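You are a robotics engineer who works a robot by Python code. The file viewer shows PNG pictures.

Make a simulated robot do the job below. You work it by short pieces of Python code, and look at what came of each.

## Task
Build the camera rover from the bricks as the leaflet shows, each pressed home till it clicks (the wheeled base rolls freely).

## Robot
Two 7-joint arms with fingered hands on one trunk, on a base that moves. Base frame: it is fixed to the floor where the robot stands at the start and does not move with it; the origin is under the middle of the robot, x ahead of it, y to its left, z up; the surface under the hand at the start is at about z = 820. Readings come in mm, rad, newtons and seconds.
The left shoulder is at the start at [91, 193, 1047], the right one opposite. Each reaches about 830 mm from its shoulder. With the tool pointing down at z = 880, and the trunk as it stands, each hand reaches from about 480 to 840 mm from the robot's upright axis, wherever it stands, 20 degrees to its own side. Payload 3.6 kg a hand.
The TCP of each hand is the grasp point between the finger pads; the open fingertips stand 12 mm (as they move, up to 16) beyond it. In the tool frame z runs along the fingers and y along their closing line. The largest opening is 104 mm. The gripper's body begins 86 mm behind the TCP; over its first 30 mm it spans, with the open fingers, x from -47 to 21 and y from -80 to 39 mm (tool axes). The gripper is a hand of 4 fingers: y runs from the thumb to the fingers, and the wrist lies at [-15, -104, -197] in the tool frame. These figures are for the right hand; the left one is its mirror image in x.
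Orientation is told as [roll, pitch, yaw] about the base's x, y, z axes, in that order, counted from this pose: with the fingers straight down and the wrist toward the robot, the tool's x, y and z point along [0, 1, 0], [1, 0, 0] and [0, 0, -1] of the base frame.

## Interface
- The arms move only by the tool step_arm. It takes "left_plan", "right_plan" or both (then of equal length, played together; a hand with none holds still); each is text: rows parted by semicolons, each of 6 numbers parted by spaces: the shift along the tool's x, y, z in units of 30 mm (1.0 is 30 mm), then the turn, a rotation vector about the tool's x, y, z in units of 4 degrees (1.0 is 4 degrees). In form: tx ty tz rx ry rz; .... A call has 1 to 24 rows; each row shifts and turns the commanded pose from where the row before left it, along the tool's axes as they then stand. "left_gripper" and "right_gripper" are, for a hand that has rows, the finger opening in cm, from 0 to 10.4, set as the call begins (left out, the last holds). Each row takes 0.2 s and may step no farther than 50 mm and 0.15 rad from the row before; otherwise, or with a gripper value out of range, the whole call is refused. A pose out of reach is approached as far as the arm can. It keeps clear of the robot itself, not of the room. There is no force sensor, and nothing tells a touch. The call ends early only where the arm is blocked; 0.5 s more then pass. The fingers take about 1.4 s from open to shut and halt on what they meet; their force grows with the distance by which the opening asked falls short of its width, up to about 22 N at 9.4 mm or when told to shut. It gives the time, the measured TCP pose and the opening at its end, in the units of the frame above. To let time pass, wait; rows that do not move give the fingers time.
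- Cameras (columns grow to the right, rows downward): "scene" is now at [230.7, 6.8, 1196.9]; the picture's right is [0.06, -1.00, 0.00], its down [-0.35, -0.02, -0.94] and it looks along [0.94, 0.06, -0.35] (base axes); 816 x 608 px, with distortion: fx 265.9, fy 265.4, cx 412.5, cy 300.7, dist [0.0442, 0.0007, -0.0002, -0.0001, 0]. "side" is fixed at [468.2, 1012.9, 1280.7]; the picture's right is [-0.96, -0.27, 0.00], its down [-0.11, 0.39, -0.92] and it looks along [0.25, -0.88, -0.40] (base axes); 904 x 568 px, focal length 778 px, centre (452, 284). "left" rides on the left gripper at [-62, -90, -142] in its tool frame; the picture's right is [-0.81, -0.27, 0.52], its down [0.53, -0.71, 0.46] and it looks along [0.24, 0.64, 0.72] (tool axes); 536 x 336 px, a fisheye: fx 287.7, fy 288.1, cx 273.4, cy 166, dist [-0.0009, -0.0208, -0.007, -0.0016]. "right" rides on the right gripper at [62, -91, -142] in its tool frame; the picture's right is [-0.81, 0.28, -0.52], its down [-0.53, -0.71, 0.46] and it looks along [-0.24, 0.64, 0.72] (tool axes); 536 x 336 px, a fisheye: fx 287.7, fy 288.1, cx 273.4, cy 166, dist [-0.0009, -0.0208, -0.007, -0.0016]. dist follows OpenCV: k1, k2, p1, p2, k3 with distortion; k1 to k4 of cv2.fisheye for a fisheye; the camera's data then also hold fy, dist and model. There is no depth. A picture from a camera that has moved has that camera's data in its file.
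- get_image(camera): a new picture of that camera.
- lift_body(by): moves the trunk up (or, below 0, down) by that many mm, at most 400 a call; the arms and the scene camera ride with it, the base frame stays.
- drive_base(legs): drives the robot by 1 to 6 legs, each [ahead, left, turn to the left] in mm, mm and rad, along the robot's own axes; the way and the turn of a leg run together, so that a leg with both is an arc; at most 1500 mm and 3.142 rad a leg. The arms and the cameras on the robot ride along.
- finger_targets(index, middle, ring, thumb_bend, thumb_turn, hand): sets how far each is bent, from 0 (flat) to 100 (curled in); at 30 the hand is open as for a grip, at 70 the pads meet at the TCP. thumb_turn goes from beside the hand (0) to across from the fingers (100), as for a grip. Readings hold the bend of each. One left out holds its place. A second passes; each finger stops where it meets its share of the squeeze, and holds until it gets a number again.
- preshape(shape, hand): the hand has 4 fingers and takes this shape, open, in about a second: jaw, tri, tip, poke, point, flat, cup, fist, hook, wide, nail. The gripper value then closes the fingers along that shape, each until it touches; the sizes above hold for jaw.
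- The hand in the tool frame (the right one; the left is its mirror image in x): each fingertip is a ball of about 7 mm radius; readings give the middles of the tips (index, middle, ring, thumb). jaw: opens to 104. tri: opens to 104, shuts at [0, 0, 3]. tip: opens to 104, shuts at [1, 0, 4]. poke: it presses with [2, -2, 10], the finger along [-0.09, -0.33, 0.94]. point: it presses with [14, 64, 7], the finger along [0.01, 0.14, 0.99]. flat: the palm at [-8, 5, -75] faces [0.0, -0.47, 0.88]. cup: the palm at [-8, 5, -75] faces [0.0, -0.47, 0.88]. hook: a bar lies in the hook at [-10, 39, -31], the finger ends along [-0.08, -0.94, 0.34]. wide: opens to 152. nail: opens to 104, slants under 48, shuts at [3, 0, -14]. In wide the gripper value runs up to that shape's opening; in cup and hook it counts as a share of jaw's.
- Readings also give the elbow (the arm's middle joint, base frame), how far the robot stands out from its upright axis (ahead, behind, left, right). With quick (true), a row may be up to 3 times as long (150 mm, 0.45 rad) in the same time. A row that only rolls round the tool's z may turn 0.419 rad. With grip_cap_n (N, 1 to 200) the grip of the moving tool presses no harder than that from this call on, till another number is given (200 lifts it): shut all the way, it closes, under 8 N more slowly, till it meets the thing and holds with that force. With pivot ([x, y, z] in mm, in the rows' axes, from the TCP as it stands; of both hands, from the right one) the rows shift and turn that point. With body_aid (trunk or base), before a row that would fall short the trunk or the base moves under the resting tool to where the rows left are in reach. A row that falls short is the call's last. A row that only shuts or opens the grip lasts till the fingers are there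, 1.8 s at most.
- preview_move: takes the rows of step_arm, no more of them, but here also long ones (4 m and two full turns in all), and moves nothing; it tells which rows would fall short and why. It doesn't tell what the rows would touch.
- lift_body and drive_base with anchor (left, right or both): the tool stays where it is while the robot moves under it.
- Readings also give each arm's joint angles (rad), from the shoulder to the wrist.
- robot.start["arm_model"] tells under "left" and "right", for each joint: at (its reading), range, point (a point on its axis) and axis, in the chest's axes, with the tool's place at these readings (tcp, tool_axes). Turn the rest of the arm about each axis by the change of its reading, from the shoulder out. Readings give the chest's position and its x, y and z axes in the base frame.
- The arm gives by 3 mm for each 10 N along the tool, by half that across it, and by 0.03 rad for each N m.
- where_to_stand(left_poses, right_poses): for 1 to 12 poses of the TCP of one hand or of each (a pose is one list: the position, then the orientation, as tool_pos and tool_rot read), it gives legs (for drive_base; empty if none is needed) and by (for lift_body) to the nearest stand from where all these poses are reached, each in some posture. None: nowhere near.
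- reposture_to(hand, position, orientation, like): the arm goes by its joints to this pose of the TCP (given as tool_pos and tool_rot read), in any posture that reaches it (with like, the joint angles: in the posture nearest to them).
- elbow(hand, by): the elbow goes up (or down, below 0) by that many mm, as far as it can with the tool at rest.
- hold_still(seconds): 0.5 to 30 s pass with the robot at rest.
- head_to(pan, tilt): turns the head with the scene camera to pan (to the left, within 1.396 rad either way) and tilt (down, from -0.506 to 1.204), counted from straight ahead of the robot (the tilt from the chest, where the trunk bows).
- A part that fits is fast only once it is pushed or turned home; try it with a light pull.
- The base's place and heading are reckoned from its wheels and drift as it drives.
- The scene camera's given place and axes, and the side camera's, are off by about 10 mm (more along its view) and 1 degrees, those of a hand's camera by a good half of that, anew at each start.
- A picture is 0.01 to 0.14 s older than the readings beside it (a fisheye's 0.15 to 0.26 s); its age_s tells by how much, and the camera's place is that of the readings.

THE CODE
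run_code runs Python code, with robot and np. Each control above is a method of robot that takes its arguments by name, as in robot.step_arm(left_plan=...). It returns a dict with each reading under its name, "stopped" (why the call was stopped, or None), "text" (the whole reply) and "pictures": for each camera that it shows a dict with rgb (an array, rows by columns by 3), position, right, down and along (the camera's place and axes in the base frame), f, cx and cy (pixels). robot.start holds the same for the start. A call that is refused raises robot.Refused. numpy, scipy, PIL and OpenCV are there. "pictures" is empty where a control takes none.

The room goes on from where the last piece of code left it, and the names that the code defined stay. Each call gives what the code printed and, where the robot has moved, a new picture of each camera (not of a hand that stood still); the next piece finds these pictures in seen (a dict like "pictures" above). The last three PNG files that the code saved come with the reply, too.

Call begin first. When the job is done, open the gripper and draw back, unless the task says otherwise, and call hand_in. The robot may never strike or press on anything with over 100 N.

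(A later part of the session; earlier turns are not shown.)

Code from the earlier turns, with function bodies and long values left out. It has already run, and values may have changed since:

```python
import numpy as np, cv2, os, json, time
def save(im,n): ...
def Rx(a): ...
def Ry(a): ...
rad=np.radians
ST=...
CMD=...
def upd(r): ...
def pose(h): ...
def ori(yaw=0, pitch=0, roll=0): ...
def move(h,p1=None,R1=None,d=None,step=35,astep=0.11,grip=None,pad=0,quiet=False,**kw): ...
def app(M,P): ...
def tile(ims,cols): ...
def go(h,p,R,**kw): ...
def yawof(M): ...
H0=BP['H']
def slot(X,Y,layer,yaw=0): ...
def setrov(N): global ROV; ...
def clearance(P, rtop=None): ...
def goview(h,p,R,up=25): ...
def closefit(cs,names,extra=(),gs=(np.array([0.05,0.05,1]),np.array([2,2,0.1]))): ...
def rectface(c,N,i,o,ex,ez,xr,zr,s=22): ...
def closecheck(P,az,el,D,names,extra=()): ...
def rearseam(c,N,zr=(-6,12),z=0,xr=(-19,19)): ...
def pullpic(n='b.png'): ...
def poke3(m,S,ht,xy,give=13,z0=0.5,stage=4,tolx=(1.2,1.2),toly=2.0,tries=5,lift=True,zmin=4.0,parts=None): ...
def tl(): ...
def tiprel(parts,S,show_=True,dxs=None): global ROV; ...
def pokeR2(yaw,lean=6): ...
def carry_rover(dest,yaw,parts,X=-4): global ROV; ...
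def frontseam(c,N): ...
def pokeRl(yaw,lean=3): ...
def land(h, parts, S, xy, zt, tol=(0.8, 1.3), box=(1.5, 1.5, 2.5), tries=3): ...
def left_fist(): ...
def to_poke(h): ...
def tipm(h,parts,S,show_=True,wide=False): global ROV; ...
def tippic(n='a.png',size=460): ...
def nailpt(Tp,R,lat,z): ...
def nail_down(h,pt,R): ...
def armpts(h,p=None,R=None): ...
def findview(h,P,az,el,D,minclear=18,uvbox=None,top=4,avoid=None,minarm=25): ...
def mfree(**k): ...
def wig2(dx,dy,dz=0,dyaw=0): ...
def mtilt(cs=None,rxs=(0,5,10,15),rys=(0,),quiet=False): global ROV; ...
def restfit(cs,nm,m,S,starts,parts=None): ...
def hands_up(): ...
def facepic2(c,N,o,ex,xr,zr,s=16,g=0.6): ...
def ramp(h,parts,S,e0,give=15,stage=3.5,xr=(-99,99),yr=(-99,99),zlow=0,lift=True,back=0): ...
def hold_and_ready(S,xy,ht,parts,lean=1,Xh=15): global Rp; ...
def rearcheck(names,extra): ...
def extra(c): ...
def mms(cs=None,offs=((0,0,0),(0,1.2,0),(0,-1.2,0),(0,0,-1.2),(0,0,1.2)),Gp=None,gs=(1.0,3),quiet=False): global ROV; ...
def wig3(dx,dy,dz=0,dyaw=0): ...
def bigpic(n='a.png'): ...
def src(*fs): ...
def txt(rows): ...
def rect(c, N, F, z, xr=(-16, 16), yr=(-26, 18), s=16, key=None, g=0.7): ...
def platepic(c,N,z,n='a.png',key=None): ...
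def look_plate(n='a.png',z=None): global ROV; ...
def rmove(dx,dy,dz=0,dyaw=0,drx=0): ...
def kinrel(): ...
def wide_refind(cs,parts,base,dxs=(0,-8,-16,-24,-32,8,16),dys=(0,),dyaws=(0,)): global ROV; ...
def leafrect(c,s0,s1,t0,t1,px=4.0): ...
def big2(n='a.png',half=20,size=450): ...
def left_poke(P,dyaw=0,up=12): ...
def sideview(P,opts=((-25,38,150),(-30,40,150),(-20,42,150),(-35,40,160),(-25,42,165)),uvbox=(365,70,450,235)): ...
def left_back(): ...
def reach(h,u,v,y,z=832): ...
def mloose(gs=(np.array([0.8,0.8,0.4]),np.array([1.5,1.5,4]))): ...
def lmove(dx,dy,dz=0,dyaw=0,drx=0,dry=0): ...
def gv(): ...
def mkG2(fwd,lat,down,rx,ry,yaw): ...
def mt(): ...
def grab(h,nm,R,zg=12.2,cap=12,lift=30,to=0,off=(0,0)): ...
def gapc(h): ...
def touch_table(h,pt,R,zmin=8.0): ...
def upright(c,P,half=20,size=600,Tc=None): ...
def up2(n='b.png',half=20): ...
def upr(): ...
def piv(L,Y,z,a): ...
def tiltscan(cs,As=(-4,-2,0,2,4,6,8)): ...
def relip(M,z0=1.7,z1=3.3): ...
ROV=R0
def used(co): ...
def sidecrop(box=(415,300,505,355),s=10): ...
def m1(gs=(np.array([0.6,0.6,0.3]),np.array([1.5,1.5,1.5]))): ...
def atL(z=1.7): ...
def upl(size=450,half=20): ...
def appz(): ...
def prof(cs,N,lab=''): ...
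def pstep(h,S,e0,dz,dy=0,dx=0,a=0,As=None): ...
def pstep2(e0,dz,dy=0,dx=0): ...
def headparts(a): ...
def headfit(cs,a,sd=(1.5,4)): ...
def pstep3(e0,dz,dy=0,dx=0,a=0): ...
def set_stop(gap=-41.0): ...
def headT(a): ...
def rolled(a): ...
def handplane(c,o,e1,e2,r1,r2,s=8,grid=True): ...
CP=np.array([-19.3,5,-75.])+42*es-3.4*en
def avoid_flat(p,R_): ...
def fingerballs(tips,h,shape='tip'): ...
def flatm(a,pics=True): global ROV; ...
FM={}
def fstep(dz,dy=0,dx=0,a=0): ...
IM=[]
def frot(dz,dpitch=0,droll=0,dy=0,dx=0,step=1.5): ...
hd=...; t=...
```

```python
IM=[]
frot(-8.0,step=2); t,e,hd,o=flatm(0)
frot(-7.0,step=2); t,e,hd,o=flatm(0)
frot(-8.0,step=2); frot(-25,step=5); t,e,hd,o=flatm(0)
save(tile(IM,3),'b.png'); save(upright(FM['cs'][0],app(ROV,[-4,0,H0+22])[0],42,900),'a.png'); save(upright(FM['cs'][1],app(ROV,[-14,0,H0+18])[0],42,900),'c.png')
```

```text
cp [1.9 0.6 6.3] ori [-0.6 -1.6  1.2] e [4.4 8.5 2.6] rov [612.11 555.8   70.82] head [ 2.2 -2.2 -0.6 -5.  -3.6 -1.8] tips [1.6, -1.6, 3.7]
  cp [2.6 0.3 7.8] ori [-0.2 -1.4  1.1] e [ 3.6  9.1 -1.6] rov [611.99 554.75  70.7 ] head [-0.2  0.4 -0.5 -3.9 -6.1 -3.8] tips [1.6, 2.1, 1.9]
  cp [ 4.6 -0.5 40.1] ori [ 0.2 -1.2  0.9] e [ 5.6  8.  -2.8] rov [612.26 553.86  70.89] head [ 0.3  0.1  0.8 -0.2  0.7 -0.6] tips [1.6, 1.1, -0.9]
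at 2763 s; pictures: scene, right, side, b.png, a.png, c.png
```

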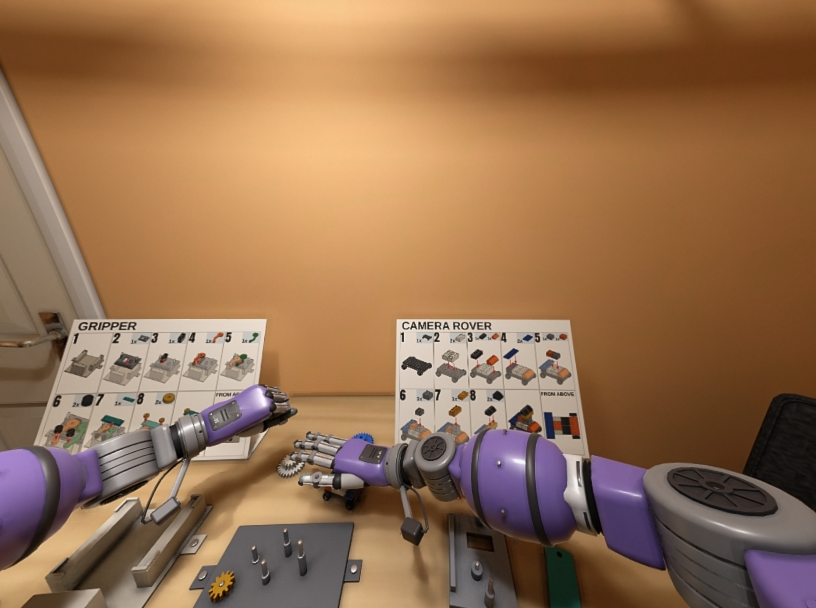

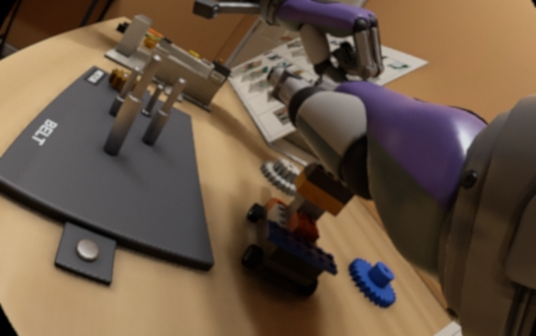

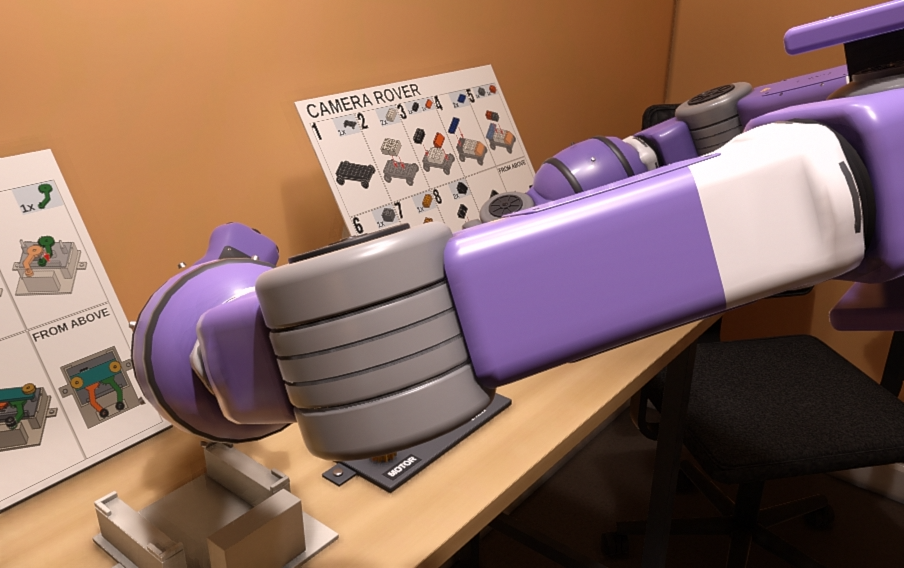

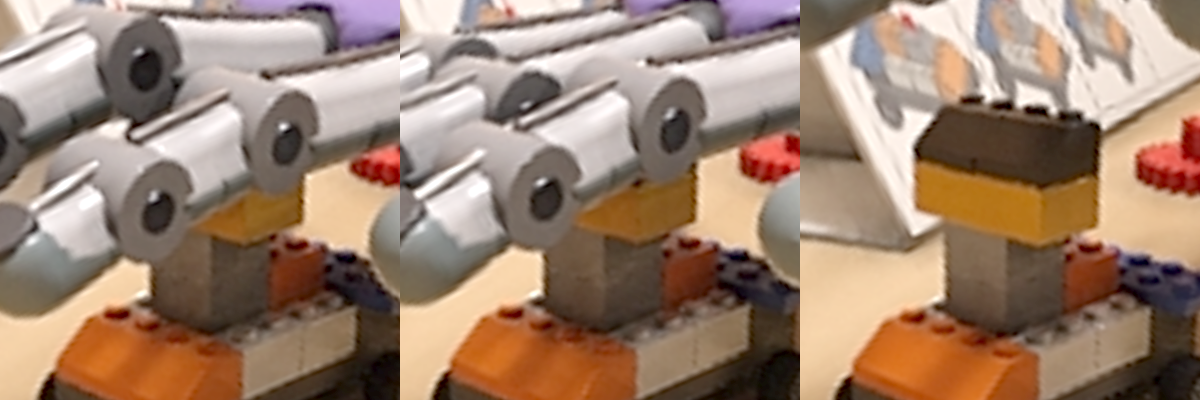

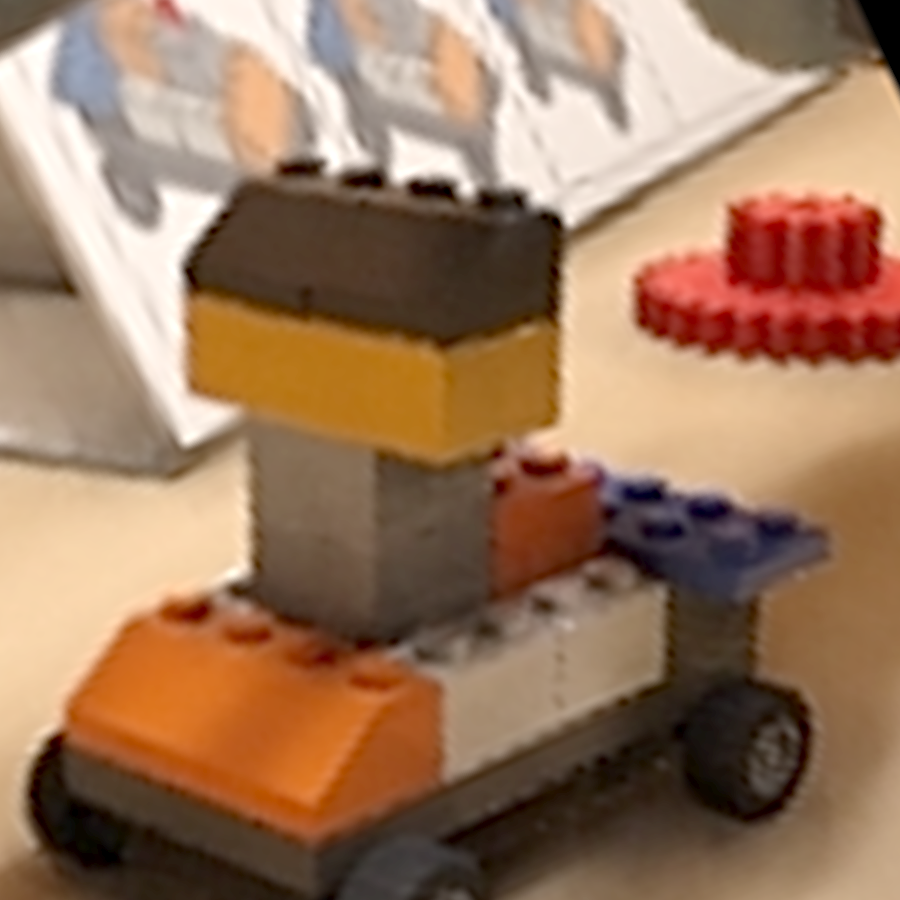

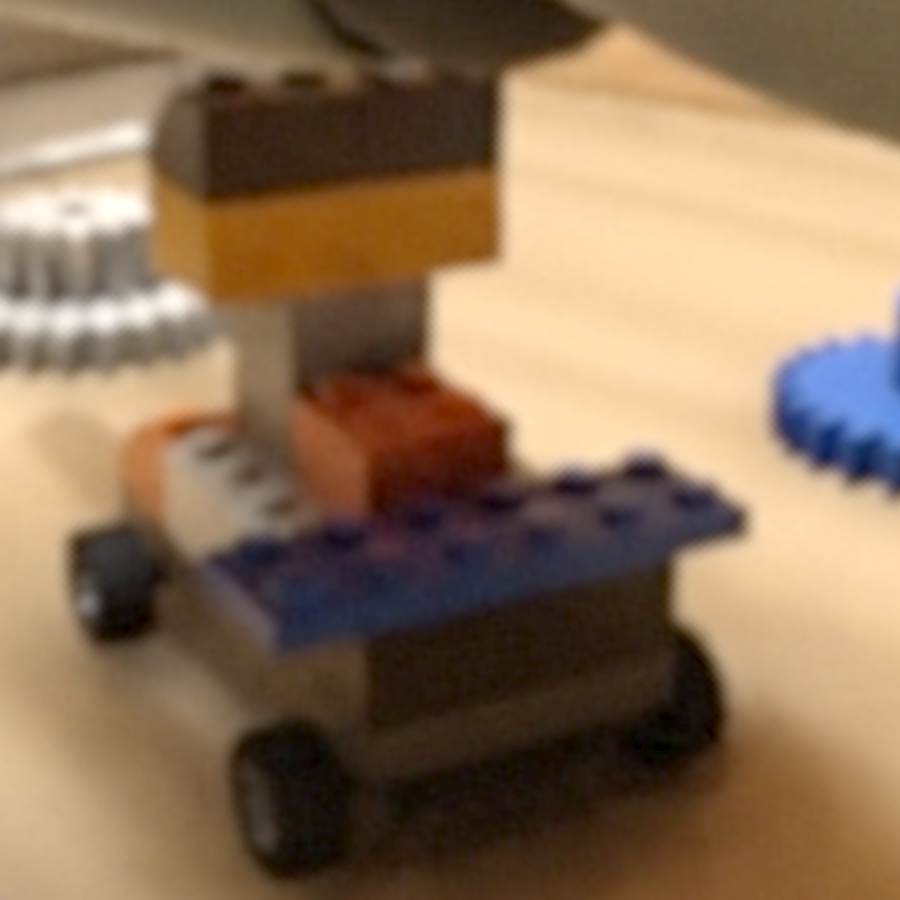

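```python
move('right',d=[0,0,45],step=10,quiet=True); p_,R_=CMD['right']; go('right',p_-ROV[:3,0]*130+[0,0,25],R_,step=20,quiet=True)
upd(robot.preshape(shape='tip',hand='right')); upd(robot.preshape(shape='fist',hand='right')); go('right',[570,380,975],ori(60,-20),quiet=True)
HZ=0.0; TOPS=[(slot(8,-8,4),0.0),(slot(8,8,4),0.0)]
Pv=app(ROV,[12,0,H0+30])[0]
r=findview('left',Pv,-75,24,145,top=1,uvbox=(365,70,460,235)) or findview('left',Pv,-68,24,150,top=1,uvbox=(365,70,460,235)); print(r[0][2]); cF=goview('left',*r[0][:2])
N,vs=closefit([cF],['oslope','yellow','slope2','slope1'],gs=(np.array([0.1,0.1,1]),np.array([3,3,0.2]))); setrov(N); NF=N
save(facepic2(cF,N,[16,0,H0],[0,1,0],(-22,22),(8,52),s=20),'a.png'); save(upright(cF,Pv,28,900),'b.png')
for o_,yr,lab in (([15.9,0,H0+38.4],(-14,-9),'far outer'),([15.9,0,H0+38.4],(-7,-2),'far inner'),([15.9,0,H0+38.4],(2,7),'near inner'),([15.9,0,H0+38.4],(9,14),'near outer')):
    im,xs,zs=rectface(cF,N,0,o_,[0,1,0],[0,0,1],yr,(-2,6),20); p=im.astype(float).mean(1)[:,0]
    def cross(z0,z1):
        k=(zs<=z1)&(zs>=z0); a_,b_=p[k][0],p[k][-1]; j=np.argmax((p[k]-(a_+b_)/2)*np.sign(b_-a_)>0); return round(float(zs[k][j]),2)
    print(lab,'lip top',cross(2.0,4.8),'black/yellow',cross(-1.2,1.8))
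```

```text
{'clear': 21, 'hand': 178, 'ypr': (-78, -34, 34), 'uv': [455.0, 81.0], 'mg': 0.67, 'arm': 77, 'p': [739.0, 600.0, 906.0]}
oslope [ 0.    0.    0.11 -0.3   0.27 -0.11] sd [0.08 0.07 0.08 0.19 0.45 0.17]
yellow [-0.01 -0.07  0.4  -0.16  0.12 -0.13] sd [0.08 0.07 0.1  0.24 0.47 0.18]
slope2 [-0.02  0.02  0.19  0.37 -0.49 -0.01] sd [0.08 0.08 0.06 0.39 0.4  0.2 ]
slope1 [ 0.07 -0.12  0.51 -0.12 -0.76  0.01] sd [0.09 0.07 0.07 0.32 0.41 0.19]
far outer lip top 3.5 black/yellow 0.45
far inner lip top 3.5 black/yellow 0.45
near inner lip top 3.9 black/yellow 0.3
near outer lip top 3.9 black/yellow 0.25
at 2772 s; pictures: scene, right, left, side, a.png, b.png
```

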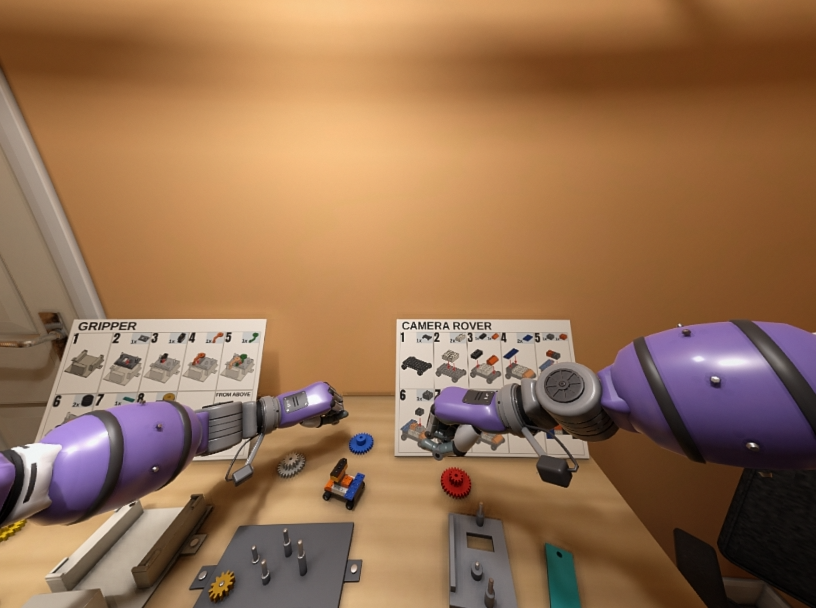

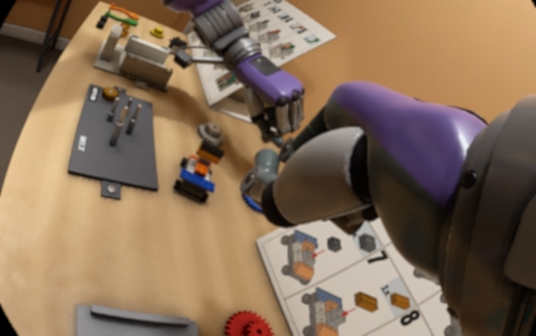

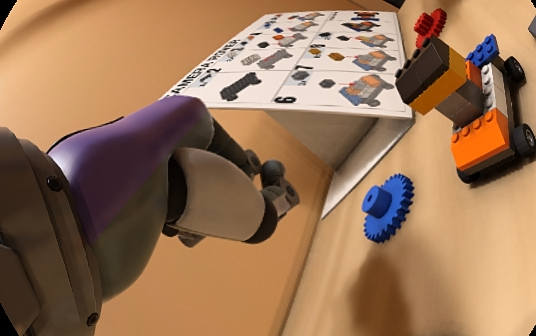

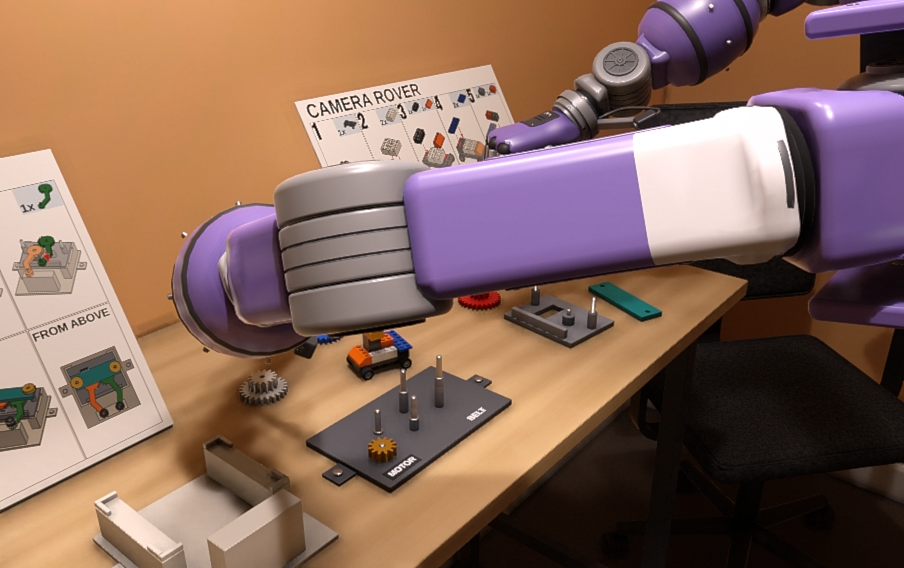

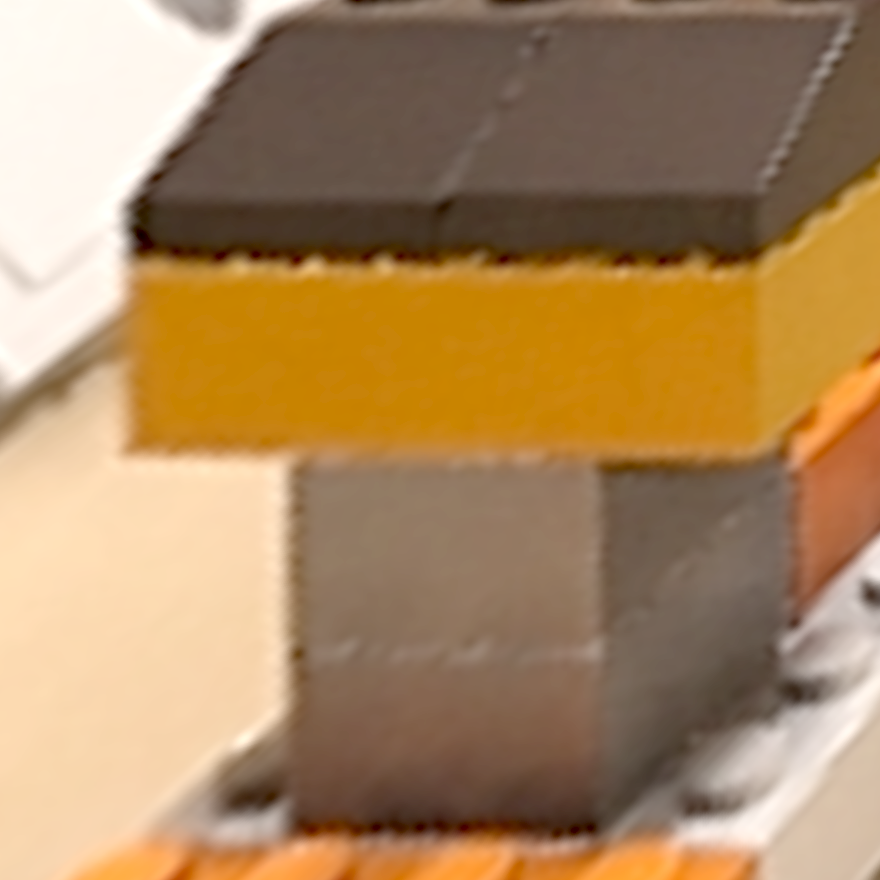

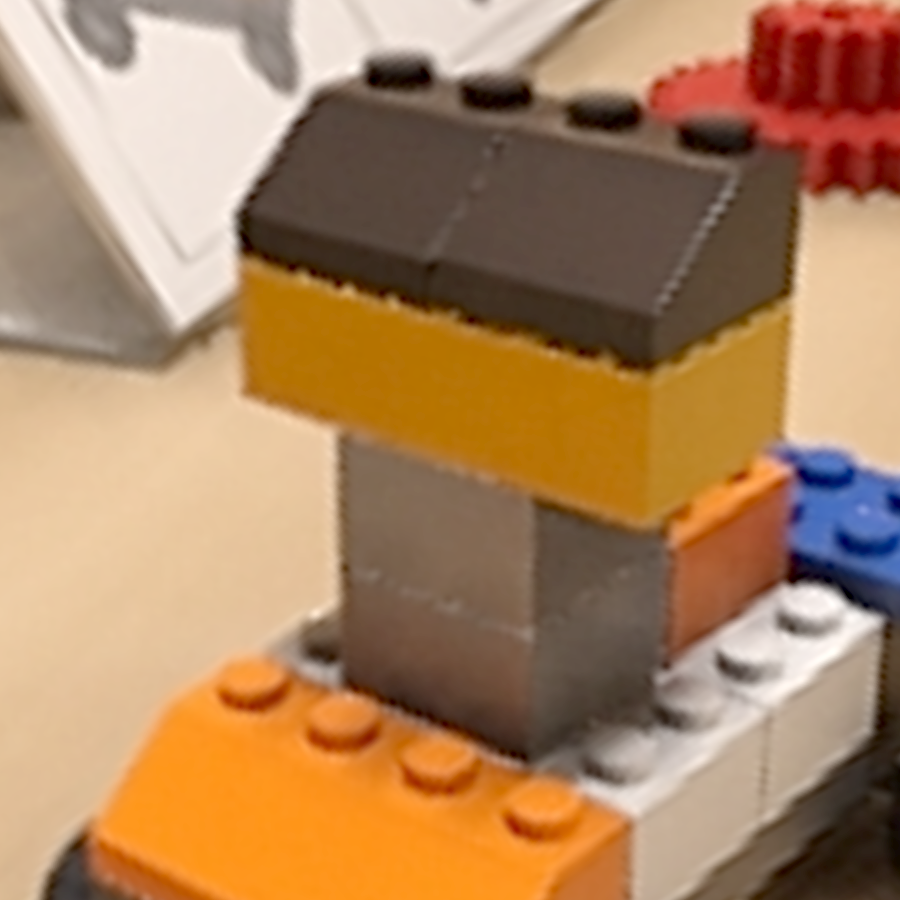

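```python
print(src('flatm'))
move('left',d=[-10,0,50]); go('left',[640,680,985],ori(-25,-15),astep=0.09)
go('right',[560,400,985],ori(72,-28))
r_=robot.preshape(shape='flat',hand='right'); 
try: upd(r_)
except Exception as ex: print('upd',ex)
print(pose('right'),ST['right_fingertips'])
```

```text
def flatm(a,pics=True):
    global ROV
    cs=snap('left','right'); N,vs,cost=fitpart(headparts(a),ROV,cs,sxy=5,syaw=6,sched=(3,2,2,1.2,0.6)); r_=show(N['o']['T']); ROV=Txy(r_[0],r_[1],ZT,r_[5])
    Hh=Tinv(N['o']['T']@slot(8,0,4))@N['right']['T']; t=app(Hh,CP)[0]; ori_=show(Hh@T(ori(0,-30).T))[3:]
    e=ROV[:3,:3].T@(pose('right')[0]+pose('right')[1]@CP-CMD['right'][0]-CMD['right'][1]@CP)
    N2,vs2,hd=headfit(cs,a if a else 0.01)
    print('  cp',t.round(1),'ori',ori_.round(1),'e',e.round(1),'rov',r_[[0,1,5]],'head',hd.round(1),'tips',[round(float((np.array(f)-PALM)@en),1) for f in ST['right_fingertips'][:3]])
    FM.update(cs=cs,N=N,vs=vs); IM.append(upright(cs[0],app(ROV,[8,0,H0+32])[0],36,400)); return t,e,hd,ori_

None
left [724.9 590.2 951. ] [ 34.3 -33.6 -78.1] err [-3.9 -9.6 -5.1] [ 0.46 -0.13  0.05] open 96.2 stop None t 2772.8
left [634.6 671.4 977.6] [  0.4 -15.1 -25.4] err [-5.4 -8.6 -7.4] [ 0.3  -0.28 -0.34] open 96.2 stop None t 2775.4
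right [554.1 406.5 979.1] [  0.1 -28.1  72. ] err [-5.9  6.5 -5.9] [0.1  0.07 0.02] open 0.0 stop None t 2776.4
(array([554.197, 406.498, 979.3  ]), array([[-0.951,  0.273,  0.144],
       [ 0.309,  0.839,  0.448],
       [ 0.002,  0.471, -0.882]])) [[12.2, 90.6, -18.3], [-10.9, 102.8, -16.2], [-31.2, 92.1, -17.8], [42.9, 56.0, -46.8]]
at 2777 s; pictures: scene, right, left, side
```

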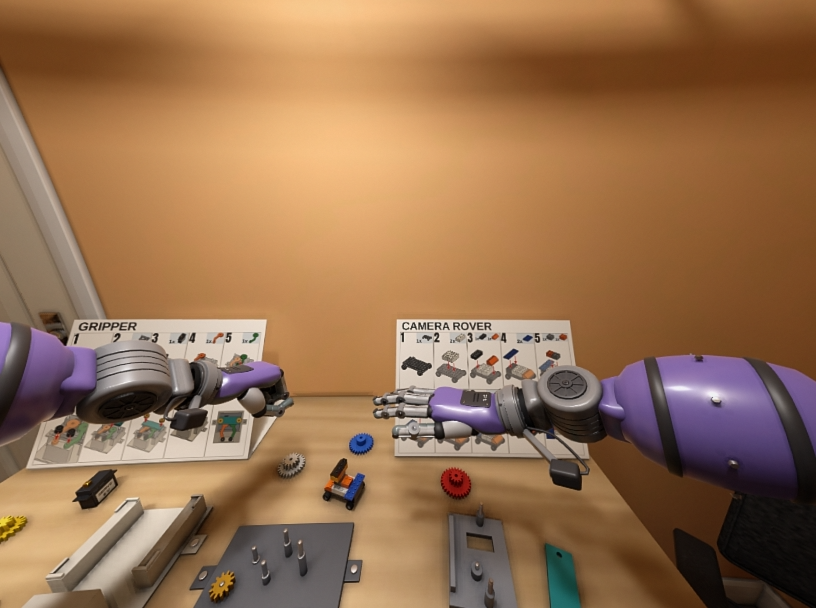

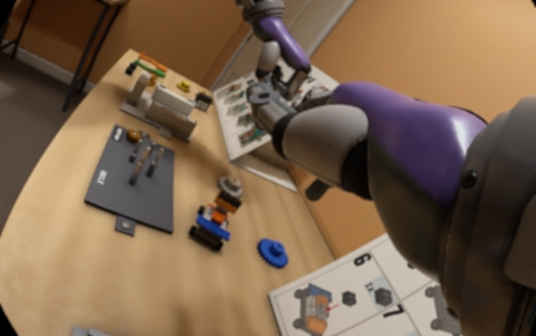

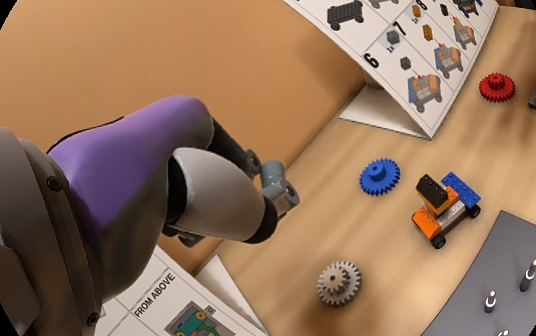

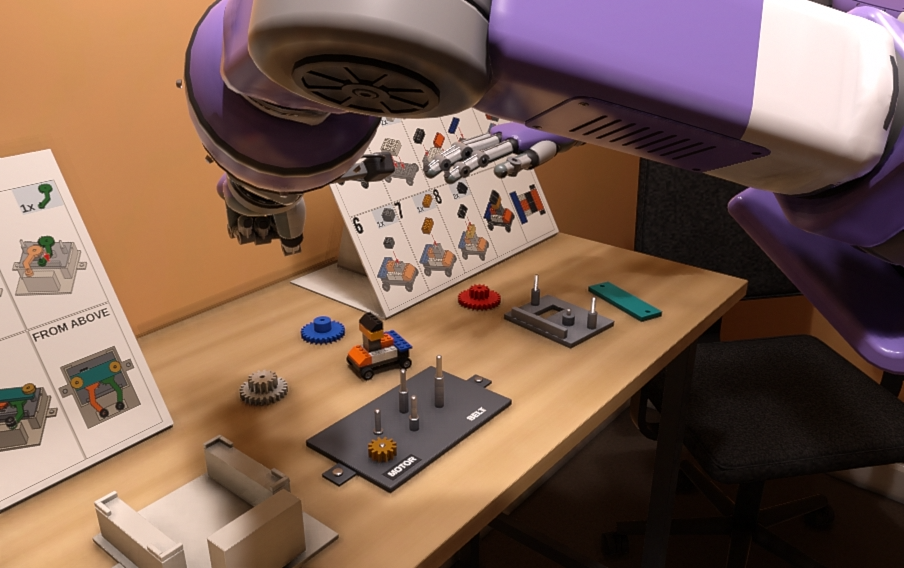

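```python
Rf=ori(yawof(ROV),-30); tgt=app(ROV,[3.5,0,H0+49.7])[0]; fw=ROV[:3,0]
pt=tgt-Rf@CP
av=np.vstack([avoid_flat(pt,Rf),avoid_flat(pt+[0,0,30],Rf)])
r=findview('left',app(ROV,[8,0,H0+32])[0],-66,17,220,top=1,uvbox=(365,60,465,255),avoid=av); print(r[0][2])
cL=goview('left',*r[0][:2])
go('right',tgt+[0,0,70]-fw*70-Rf@CP,Rf)
go('right',tgt+[0,0,40]-fw*25-Rf@CP,Rf)
e_=pose('right')[0]-CMD['right'][0]; print(e_)
go('right',tgt+[0,0,25]-Rf@CP-e_,Rf)
IM=[]; t,e,hd,o=flatm(0)
save(IM[-1],'a.png')
```

```text
{'clear': 30, 'hand': 37, 'ypr': (-78, -40, 46), 'uv': [459.0, 75.0], 'mg': 1.12, 'arm': 84, 'p': [696.0, 679.0, 949.0]}
right [563.3 493.4 878.1] [  0.5 -30.   71. ] err [-5.7  6.4 -5. ] [0.1  0.39 0.16] open 96.0 stop None t 2782.4
right [579.4 535.5 846.9] [  0.5 -30.   71. ] err [-4.3  5.9 -6.2] [0.1  0.39 0.16] open 96.0 stop None t 2783.2
[-4.257  5.927 -6.167]
right [591.  554.8 838.9] [  0.5 -30.   71. ] err [-4.9  7.5 -5.3] [0.1  0.39 0.16] open 96.0 stop None t 2783.8
  cp [-7.8  0.7 38.4] ori [ 0.3 -0.   0.3] e [ 4.9  6.7 -5.2] rov [612.2  553.96  70.88] head [-0.1 -0.2  0.6  0.6  0.2 -1.1] tips [2.0, 1.4, 1.2]
at 2784 s; pictures: scene, right, left, side, a.png
```

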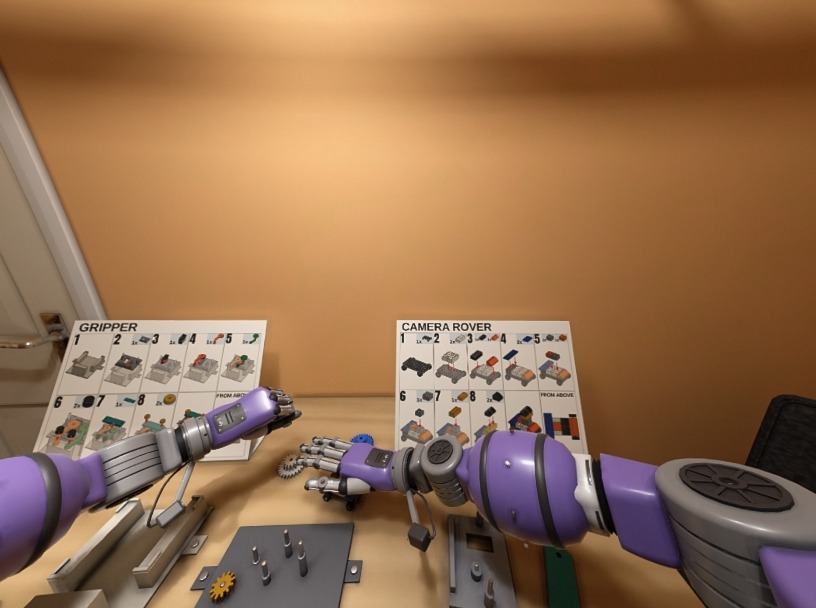

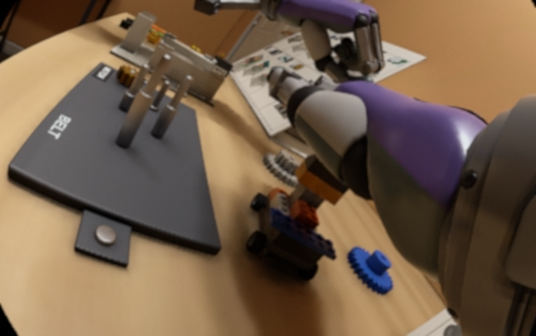

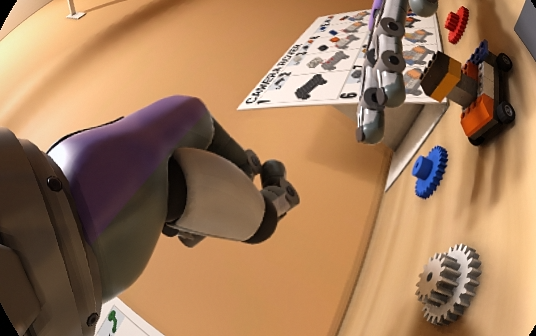

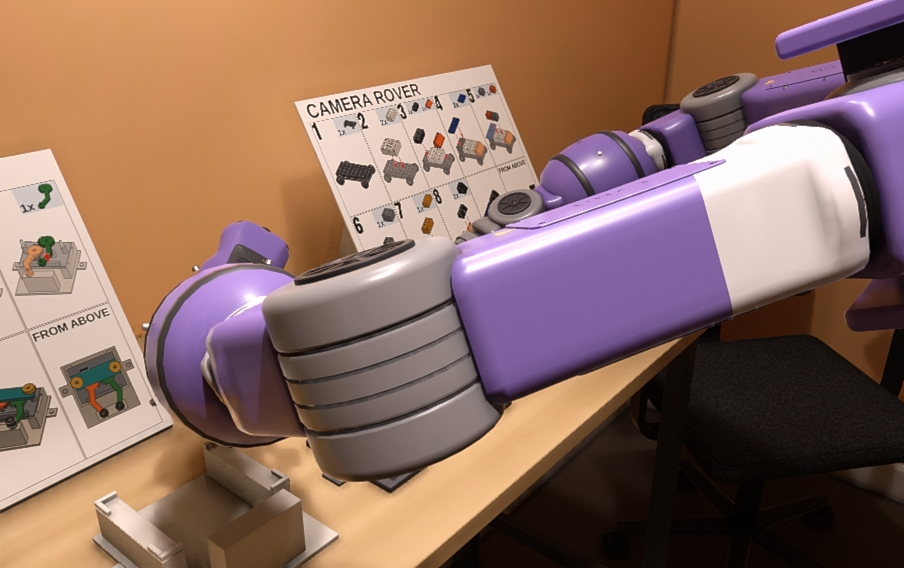

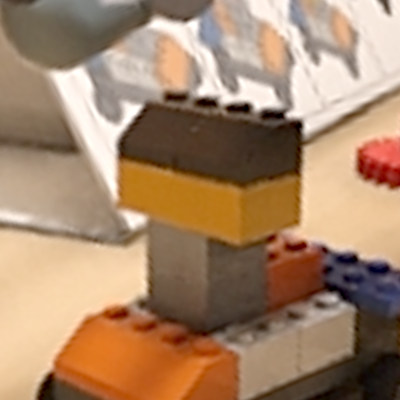

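```python
IM=[]
t,e,hd,o=fstep(14,dy=-0.5,dx=2.5)
t,e,hd,o=fstep(t[2]-14,dy=-t[1]+0.3,dx=-5-t[0])
save(np.hstack(IM),'a.png')
```

```text
cp [-6.8  0.6 24.8] ori [ 0.3 -0.1  0.4] e [ 3.   8.2 -4.7] rov [611.64 554.16  70.79] head [-0.8 -0.9  0.2  0.4 -1.  -1. ] tips [2.0, 1.4, 1.2]
  cp [-4.7  1.  14.1] ori [ 0.3 -0.1  0.4] e [ 3.1  8.  -2.7] rov [612.15 553.71  70.82] head [-0.2 -0.4 -0.5  0.5 -7.  -0. ] tips [2.0, 1.4, 1.2]
at 2790 s; pictures: scene, right, side, a.png
```

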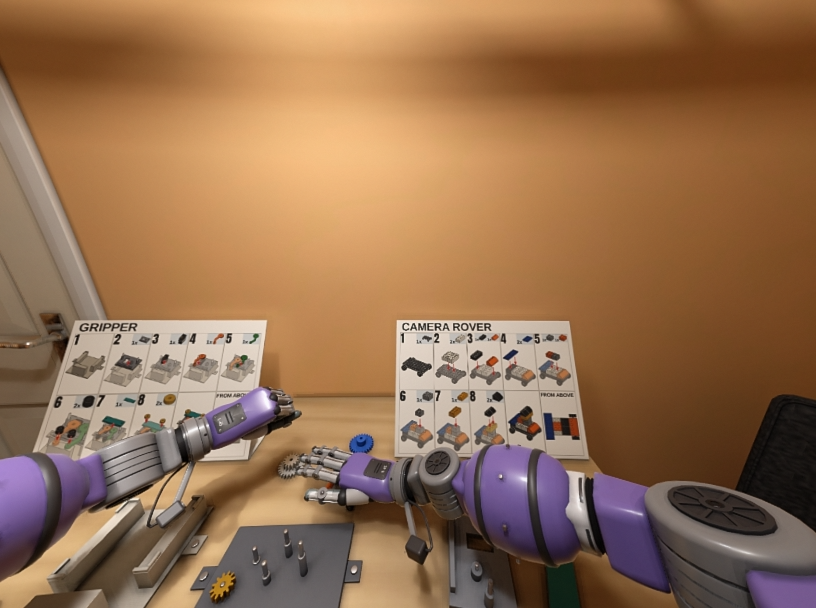

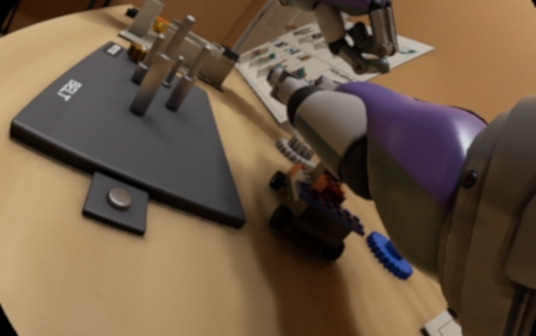

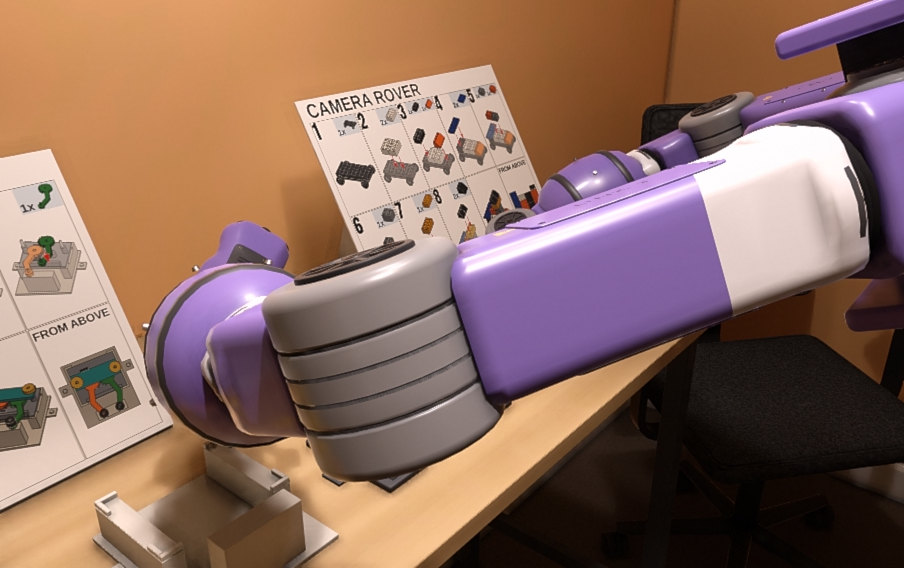

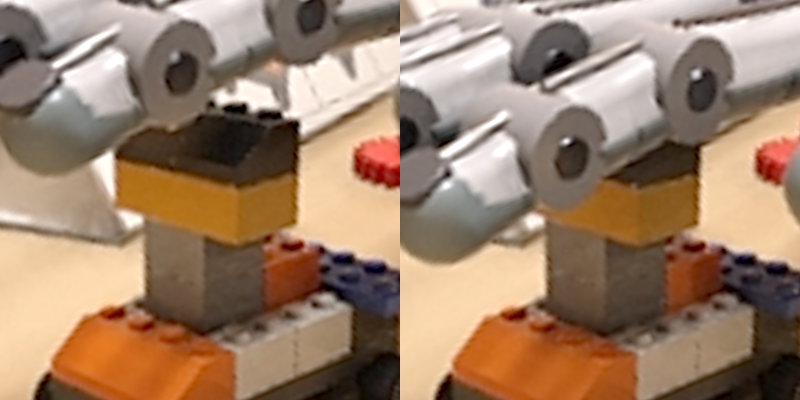

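```python
IM=[]
frot(4,0,-1.0,0,-0.5); t,e,hd,o=flatm(0)
frot(4,0,0,0,0); t,e,hd,o=flatm(0)
frot(4,-0.3,0,0,0); t,e,hd,o=flatm(0)
save(np.hstack(IM),'a.png')
```

```text
cp [-5.5  0.5  9.9] ori [-0.7 -0.4  0.4] e [ 2.1  6.9 -3.5] rov [612.26 553.    70.71] head [-0.3  0.6 -0.4 -3.5 -6.4 -5.3] tips [2.0, 1.4, 1.2]
  cp [-4.9 -0.2  9.1] ori [-1.1 -0.6  0.5] e [ 2.8  8.4 -1.6] rov [611.2  553.74  70.81] head [ -0.7   0.5  -0.1  -3.8 -10.   -4.2] tips [2.0, 1.4, 1.5]
  cp [-5.4 -0.2  7.9] ori [-1.3 -0.9  0.4] e [2.6 7.1 2.4] rov [611.91 553.76  70.84] head [-0.2  0.4 -0.7 -5.6 -6.6 -1.5] tips [2.0, 2.2, 0.4]
at 2795 s; pictures: scene, right, side, a.png
```

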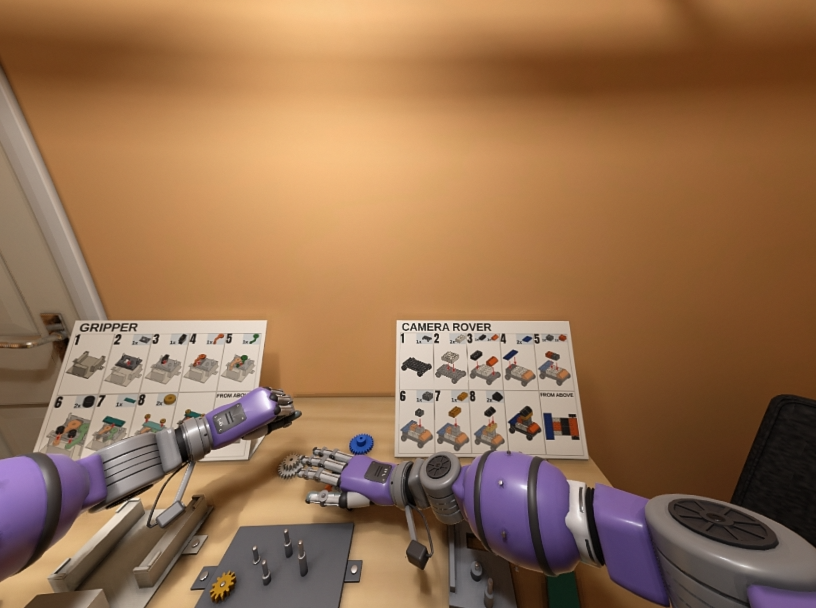

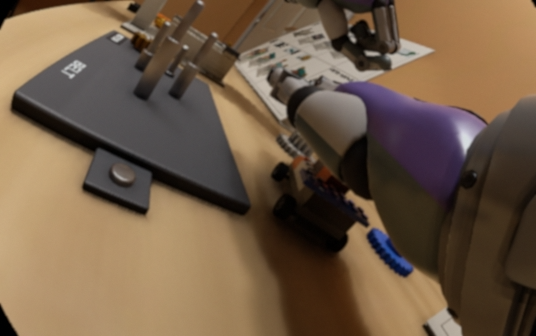

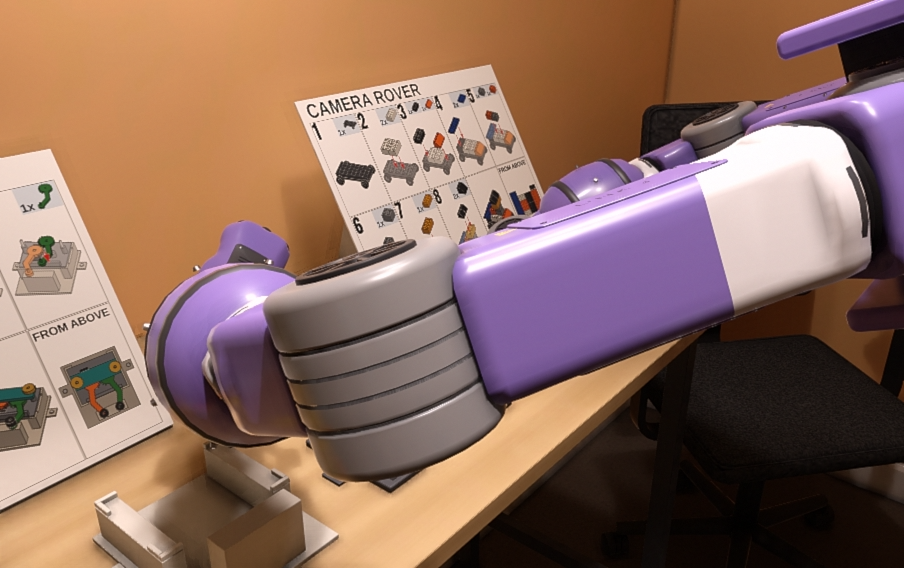

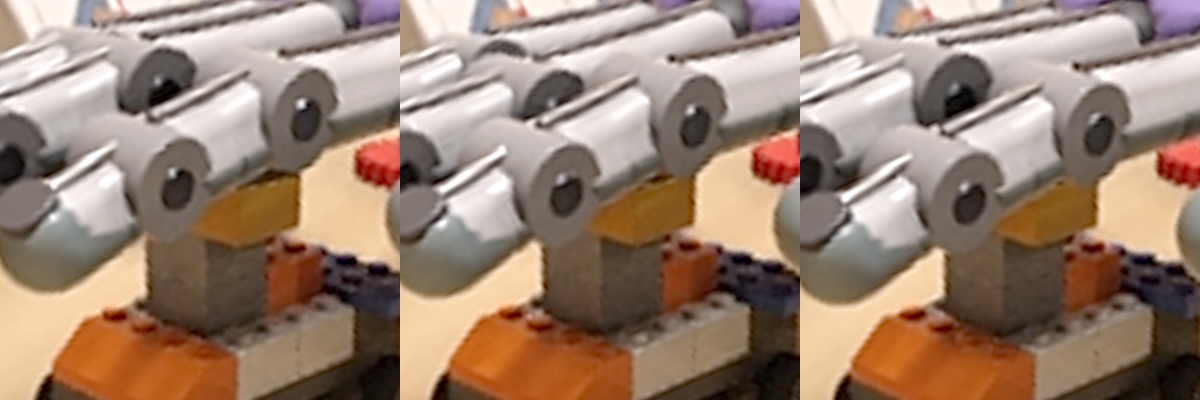

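```python
IM=[]
frot(4,0,0,0,0); t,e,hd,o=flatm(0)
frot(4,0,0,0,0); t,e,hd,o=flatm(0)
save(np.hstack(IM),'a.png')
```

```text
cp [-5.1 -0.3  7.6] ori [-1.4 -1.2  0.4] e [3.8 6.  5.9] rov [612.94 554.19  70.75] head [-0.3  0.4 -0.6 -4.7 -7.  -2. ] tips [2.0, 1.3, 0.4]
  cp [-4.1 -0.   8. ] ori [-1.7 -1.4  0.4] e [ 3.2  6.6 10. ] rov [612.46 553.17  70.82] head [-0.3  0.4 -0.5 -3.8 -6.5 -2.9] tips [2.0, 0.7, -0.0]
at 2799 s; pictures: scene, side, a.png
```

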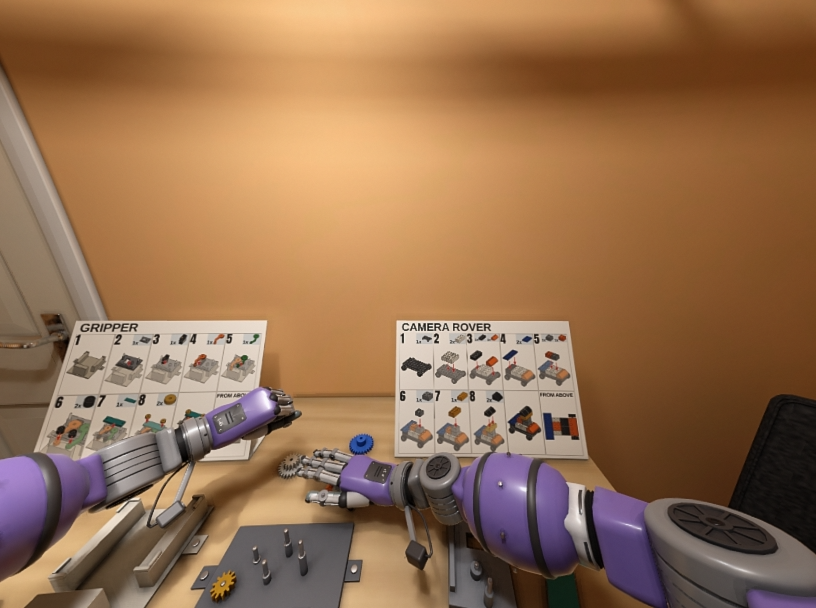

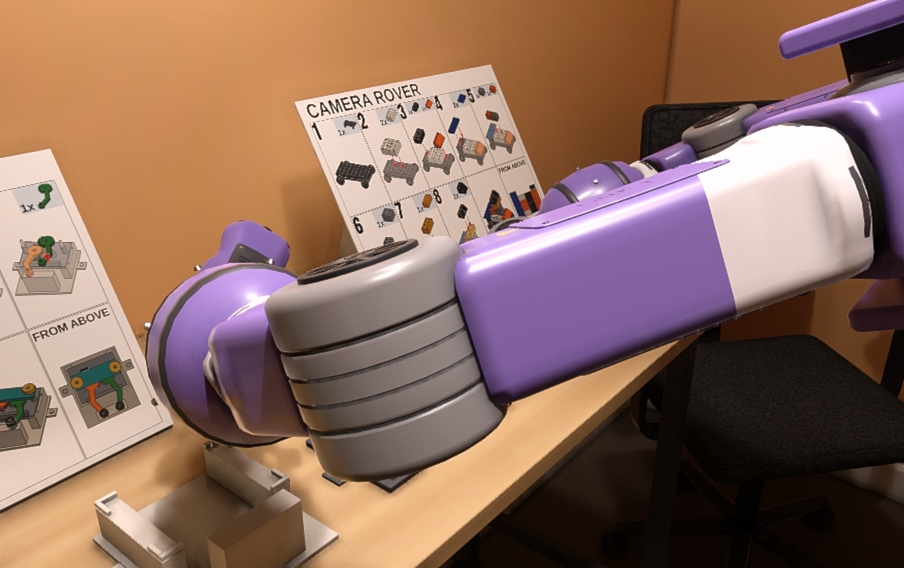

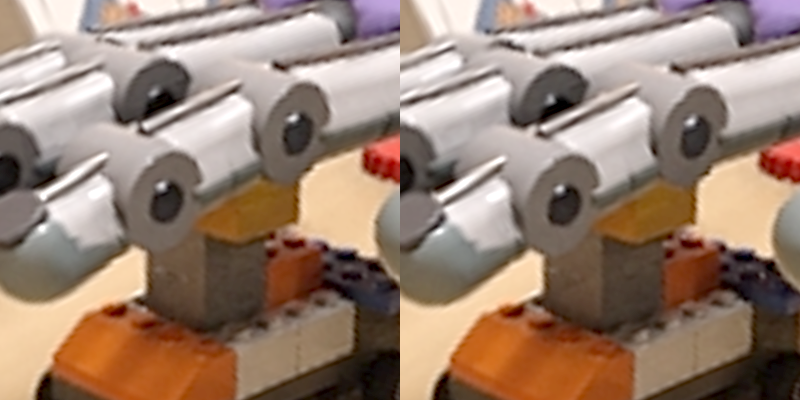

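```python
IM=[]
frot(2.5,0,-0.5,0,0); t,e,hd,o=flatm(0)
if e[2]<13.5 and abs(t[1])<2.5 and t[0]<2:
    frot(2.5,0,0,0,0); t,e,hd,o=flatm(0)
save(np.hstack(IM),'a.png')
```

```text
cp [-2.4 -0.1  7.9] ori [-2.6 -1.7  0.4] e [ 3.6  7.9 12.3] rov [610.96 551.64  70.83] head [ 0.7 -0.4 -1.2 -5.6 -3.4 -1. ] tips [2.0, 2.4, 0.5]
  cp [-3.8 -0.7  4.6] ori [-2.3 -1.7  0.3] e [ 2.5  6.3 11.6] rov [611.46 551.98  70.71] head [ 1.5 -1.3 -1.  -4.2 -5.4 -3.1] tips [2.0, -4.8, -2.9]
at 2803 s; pictures: scene, right, side, a.png
```

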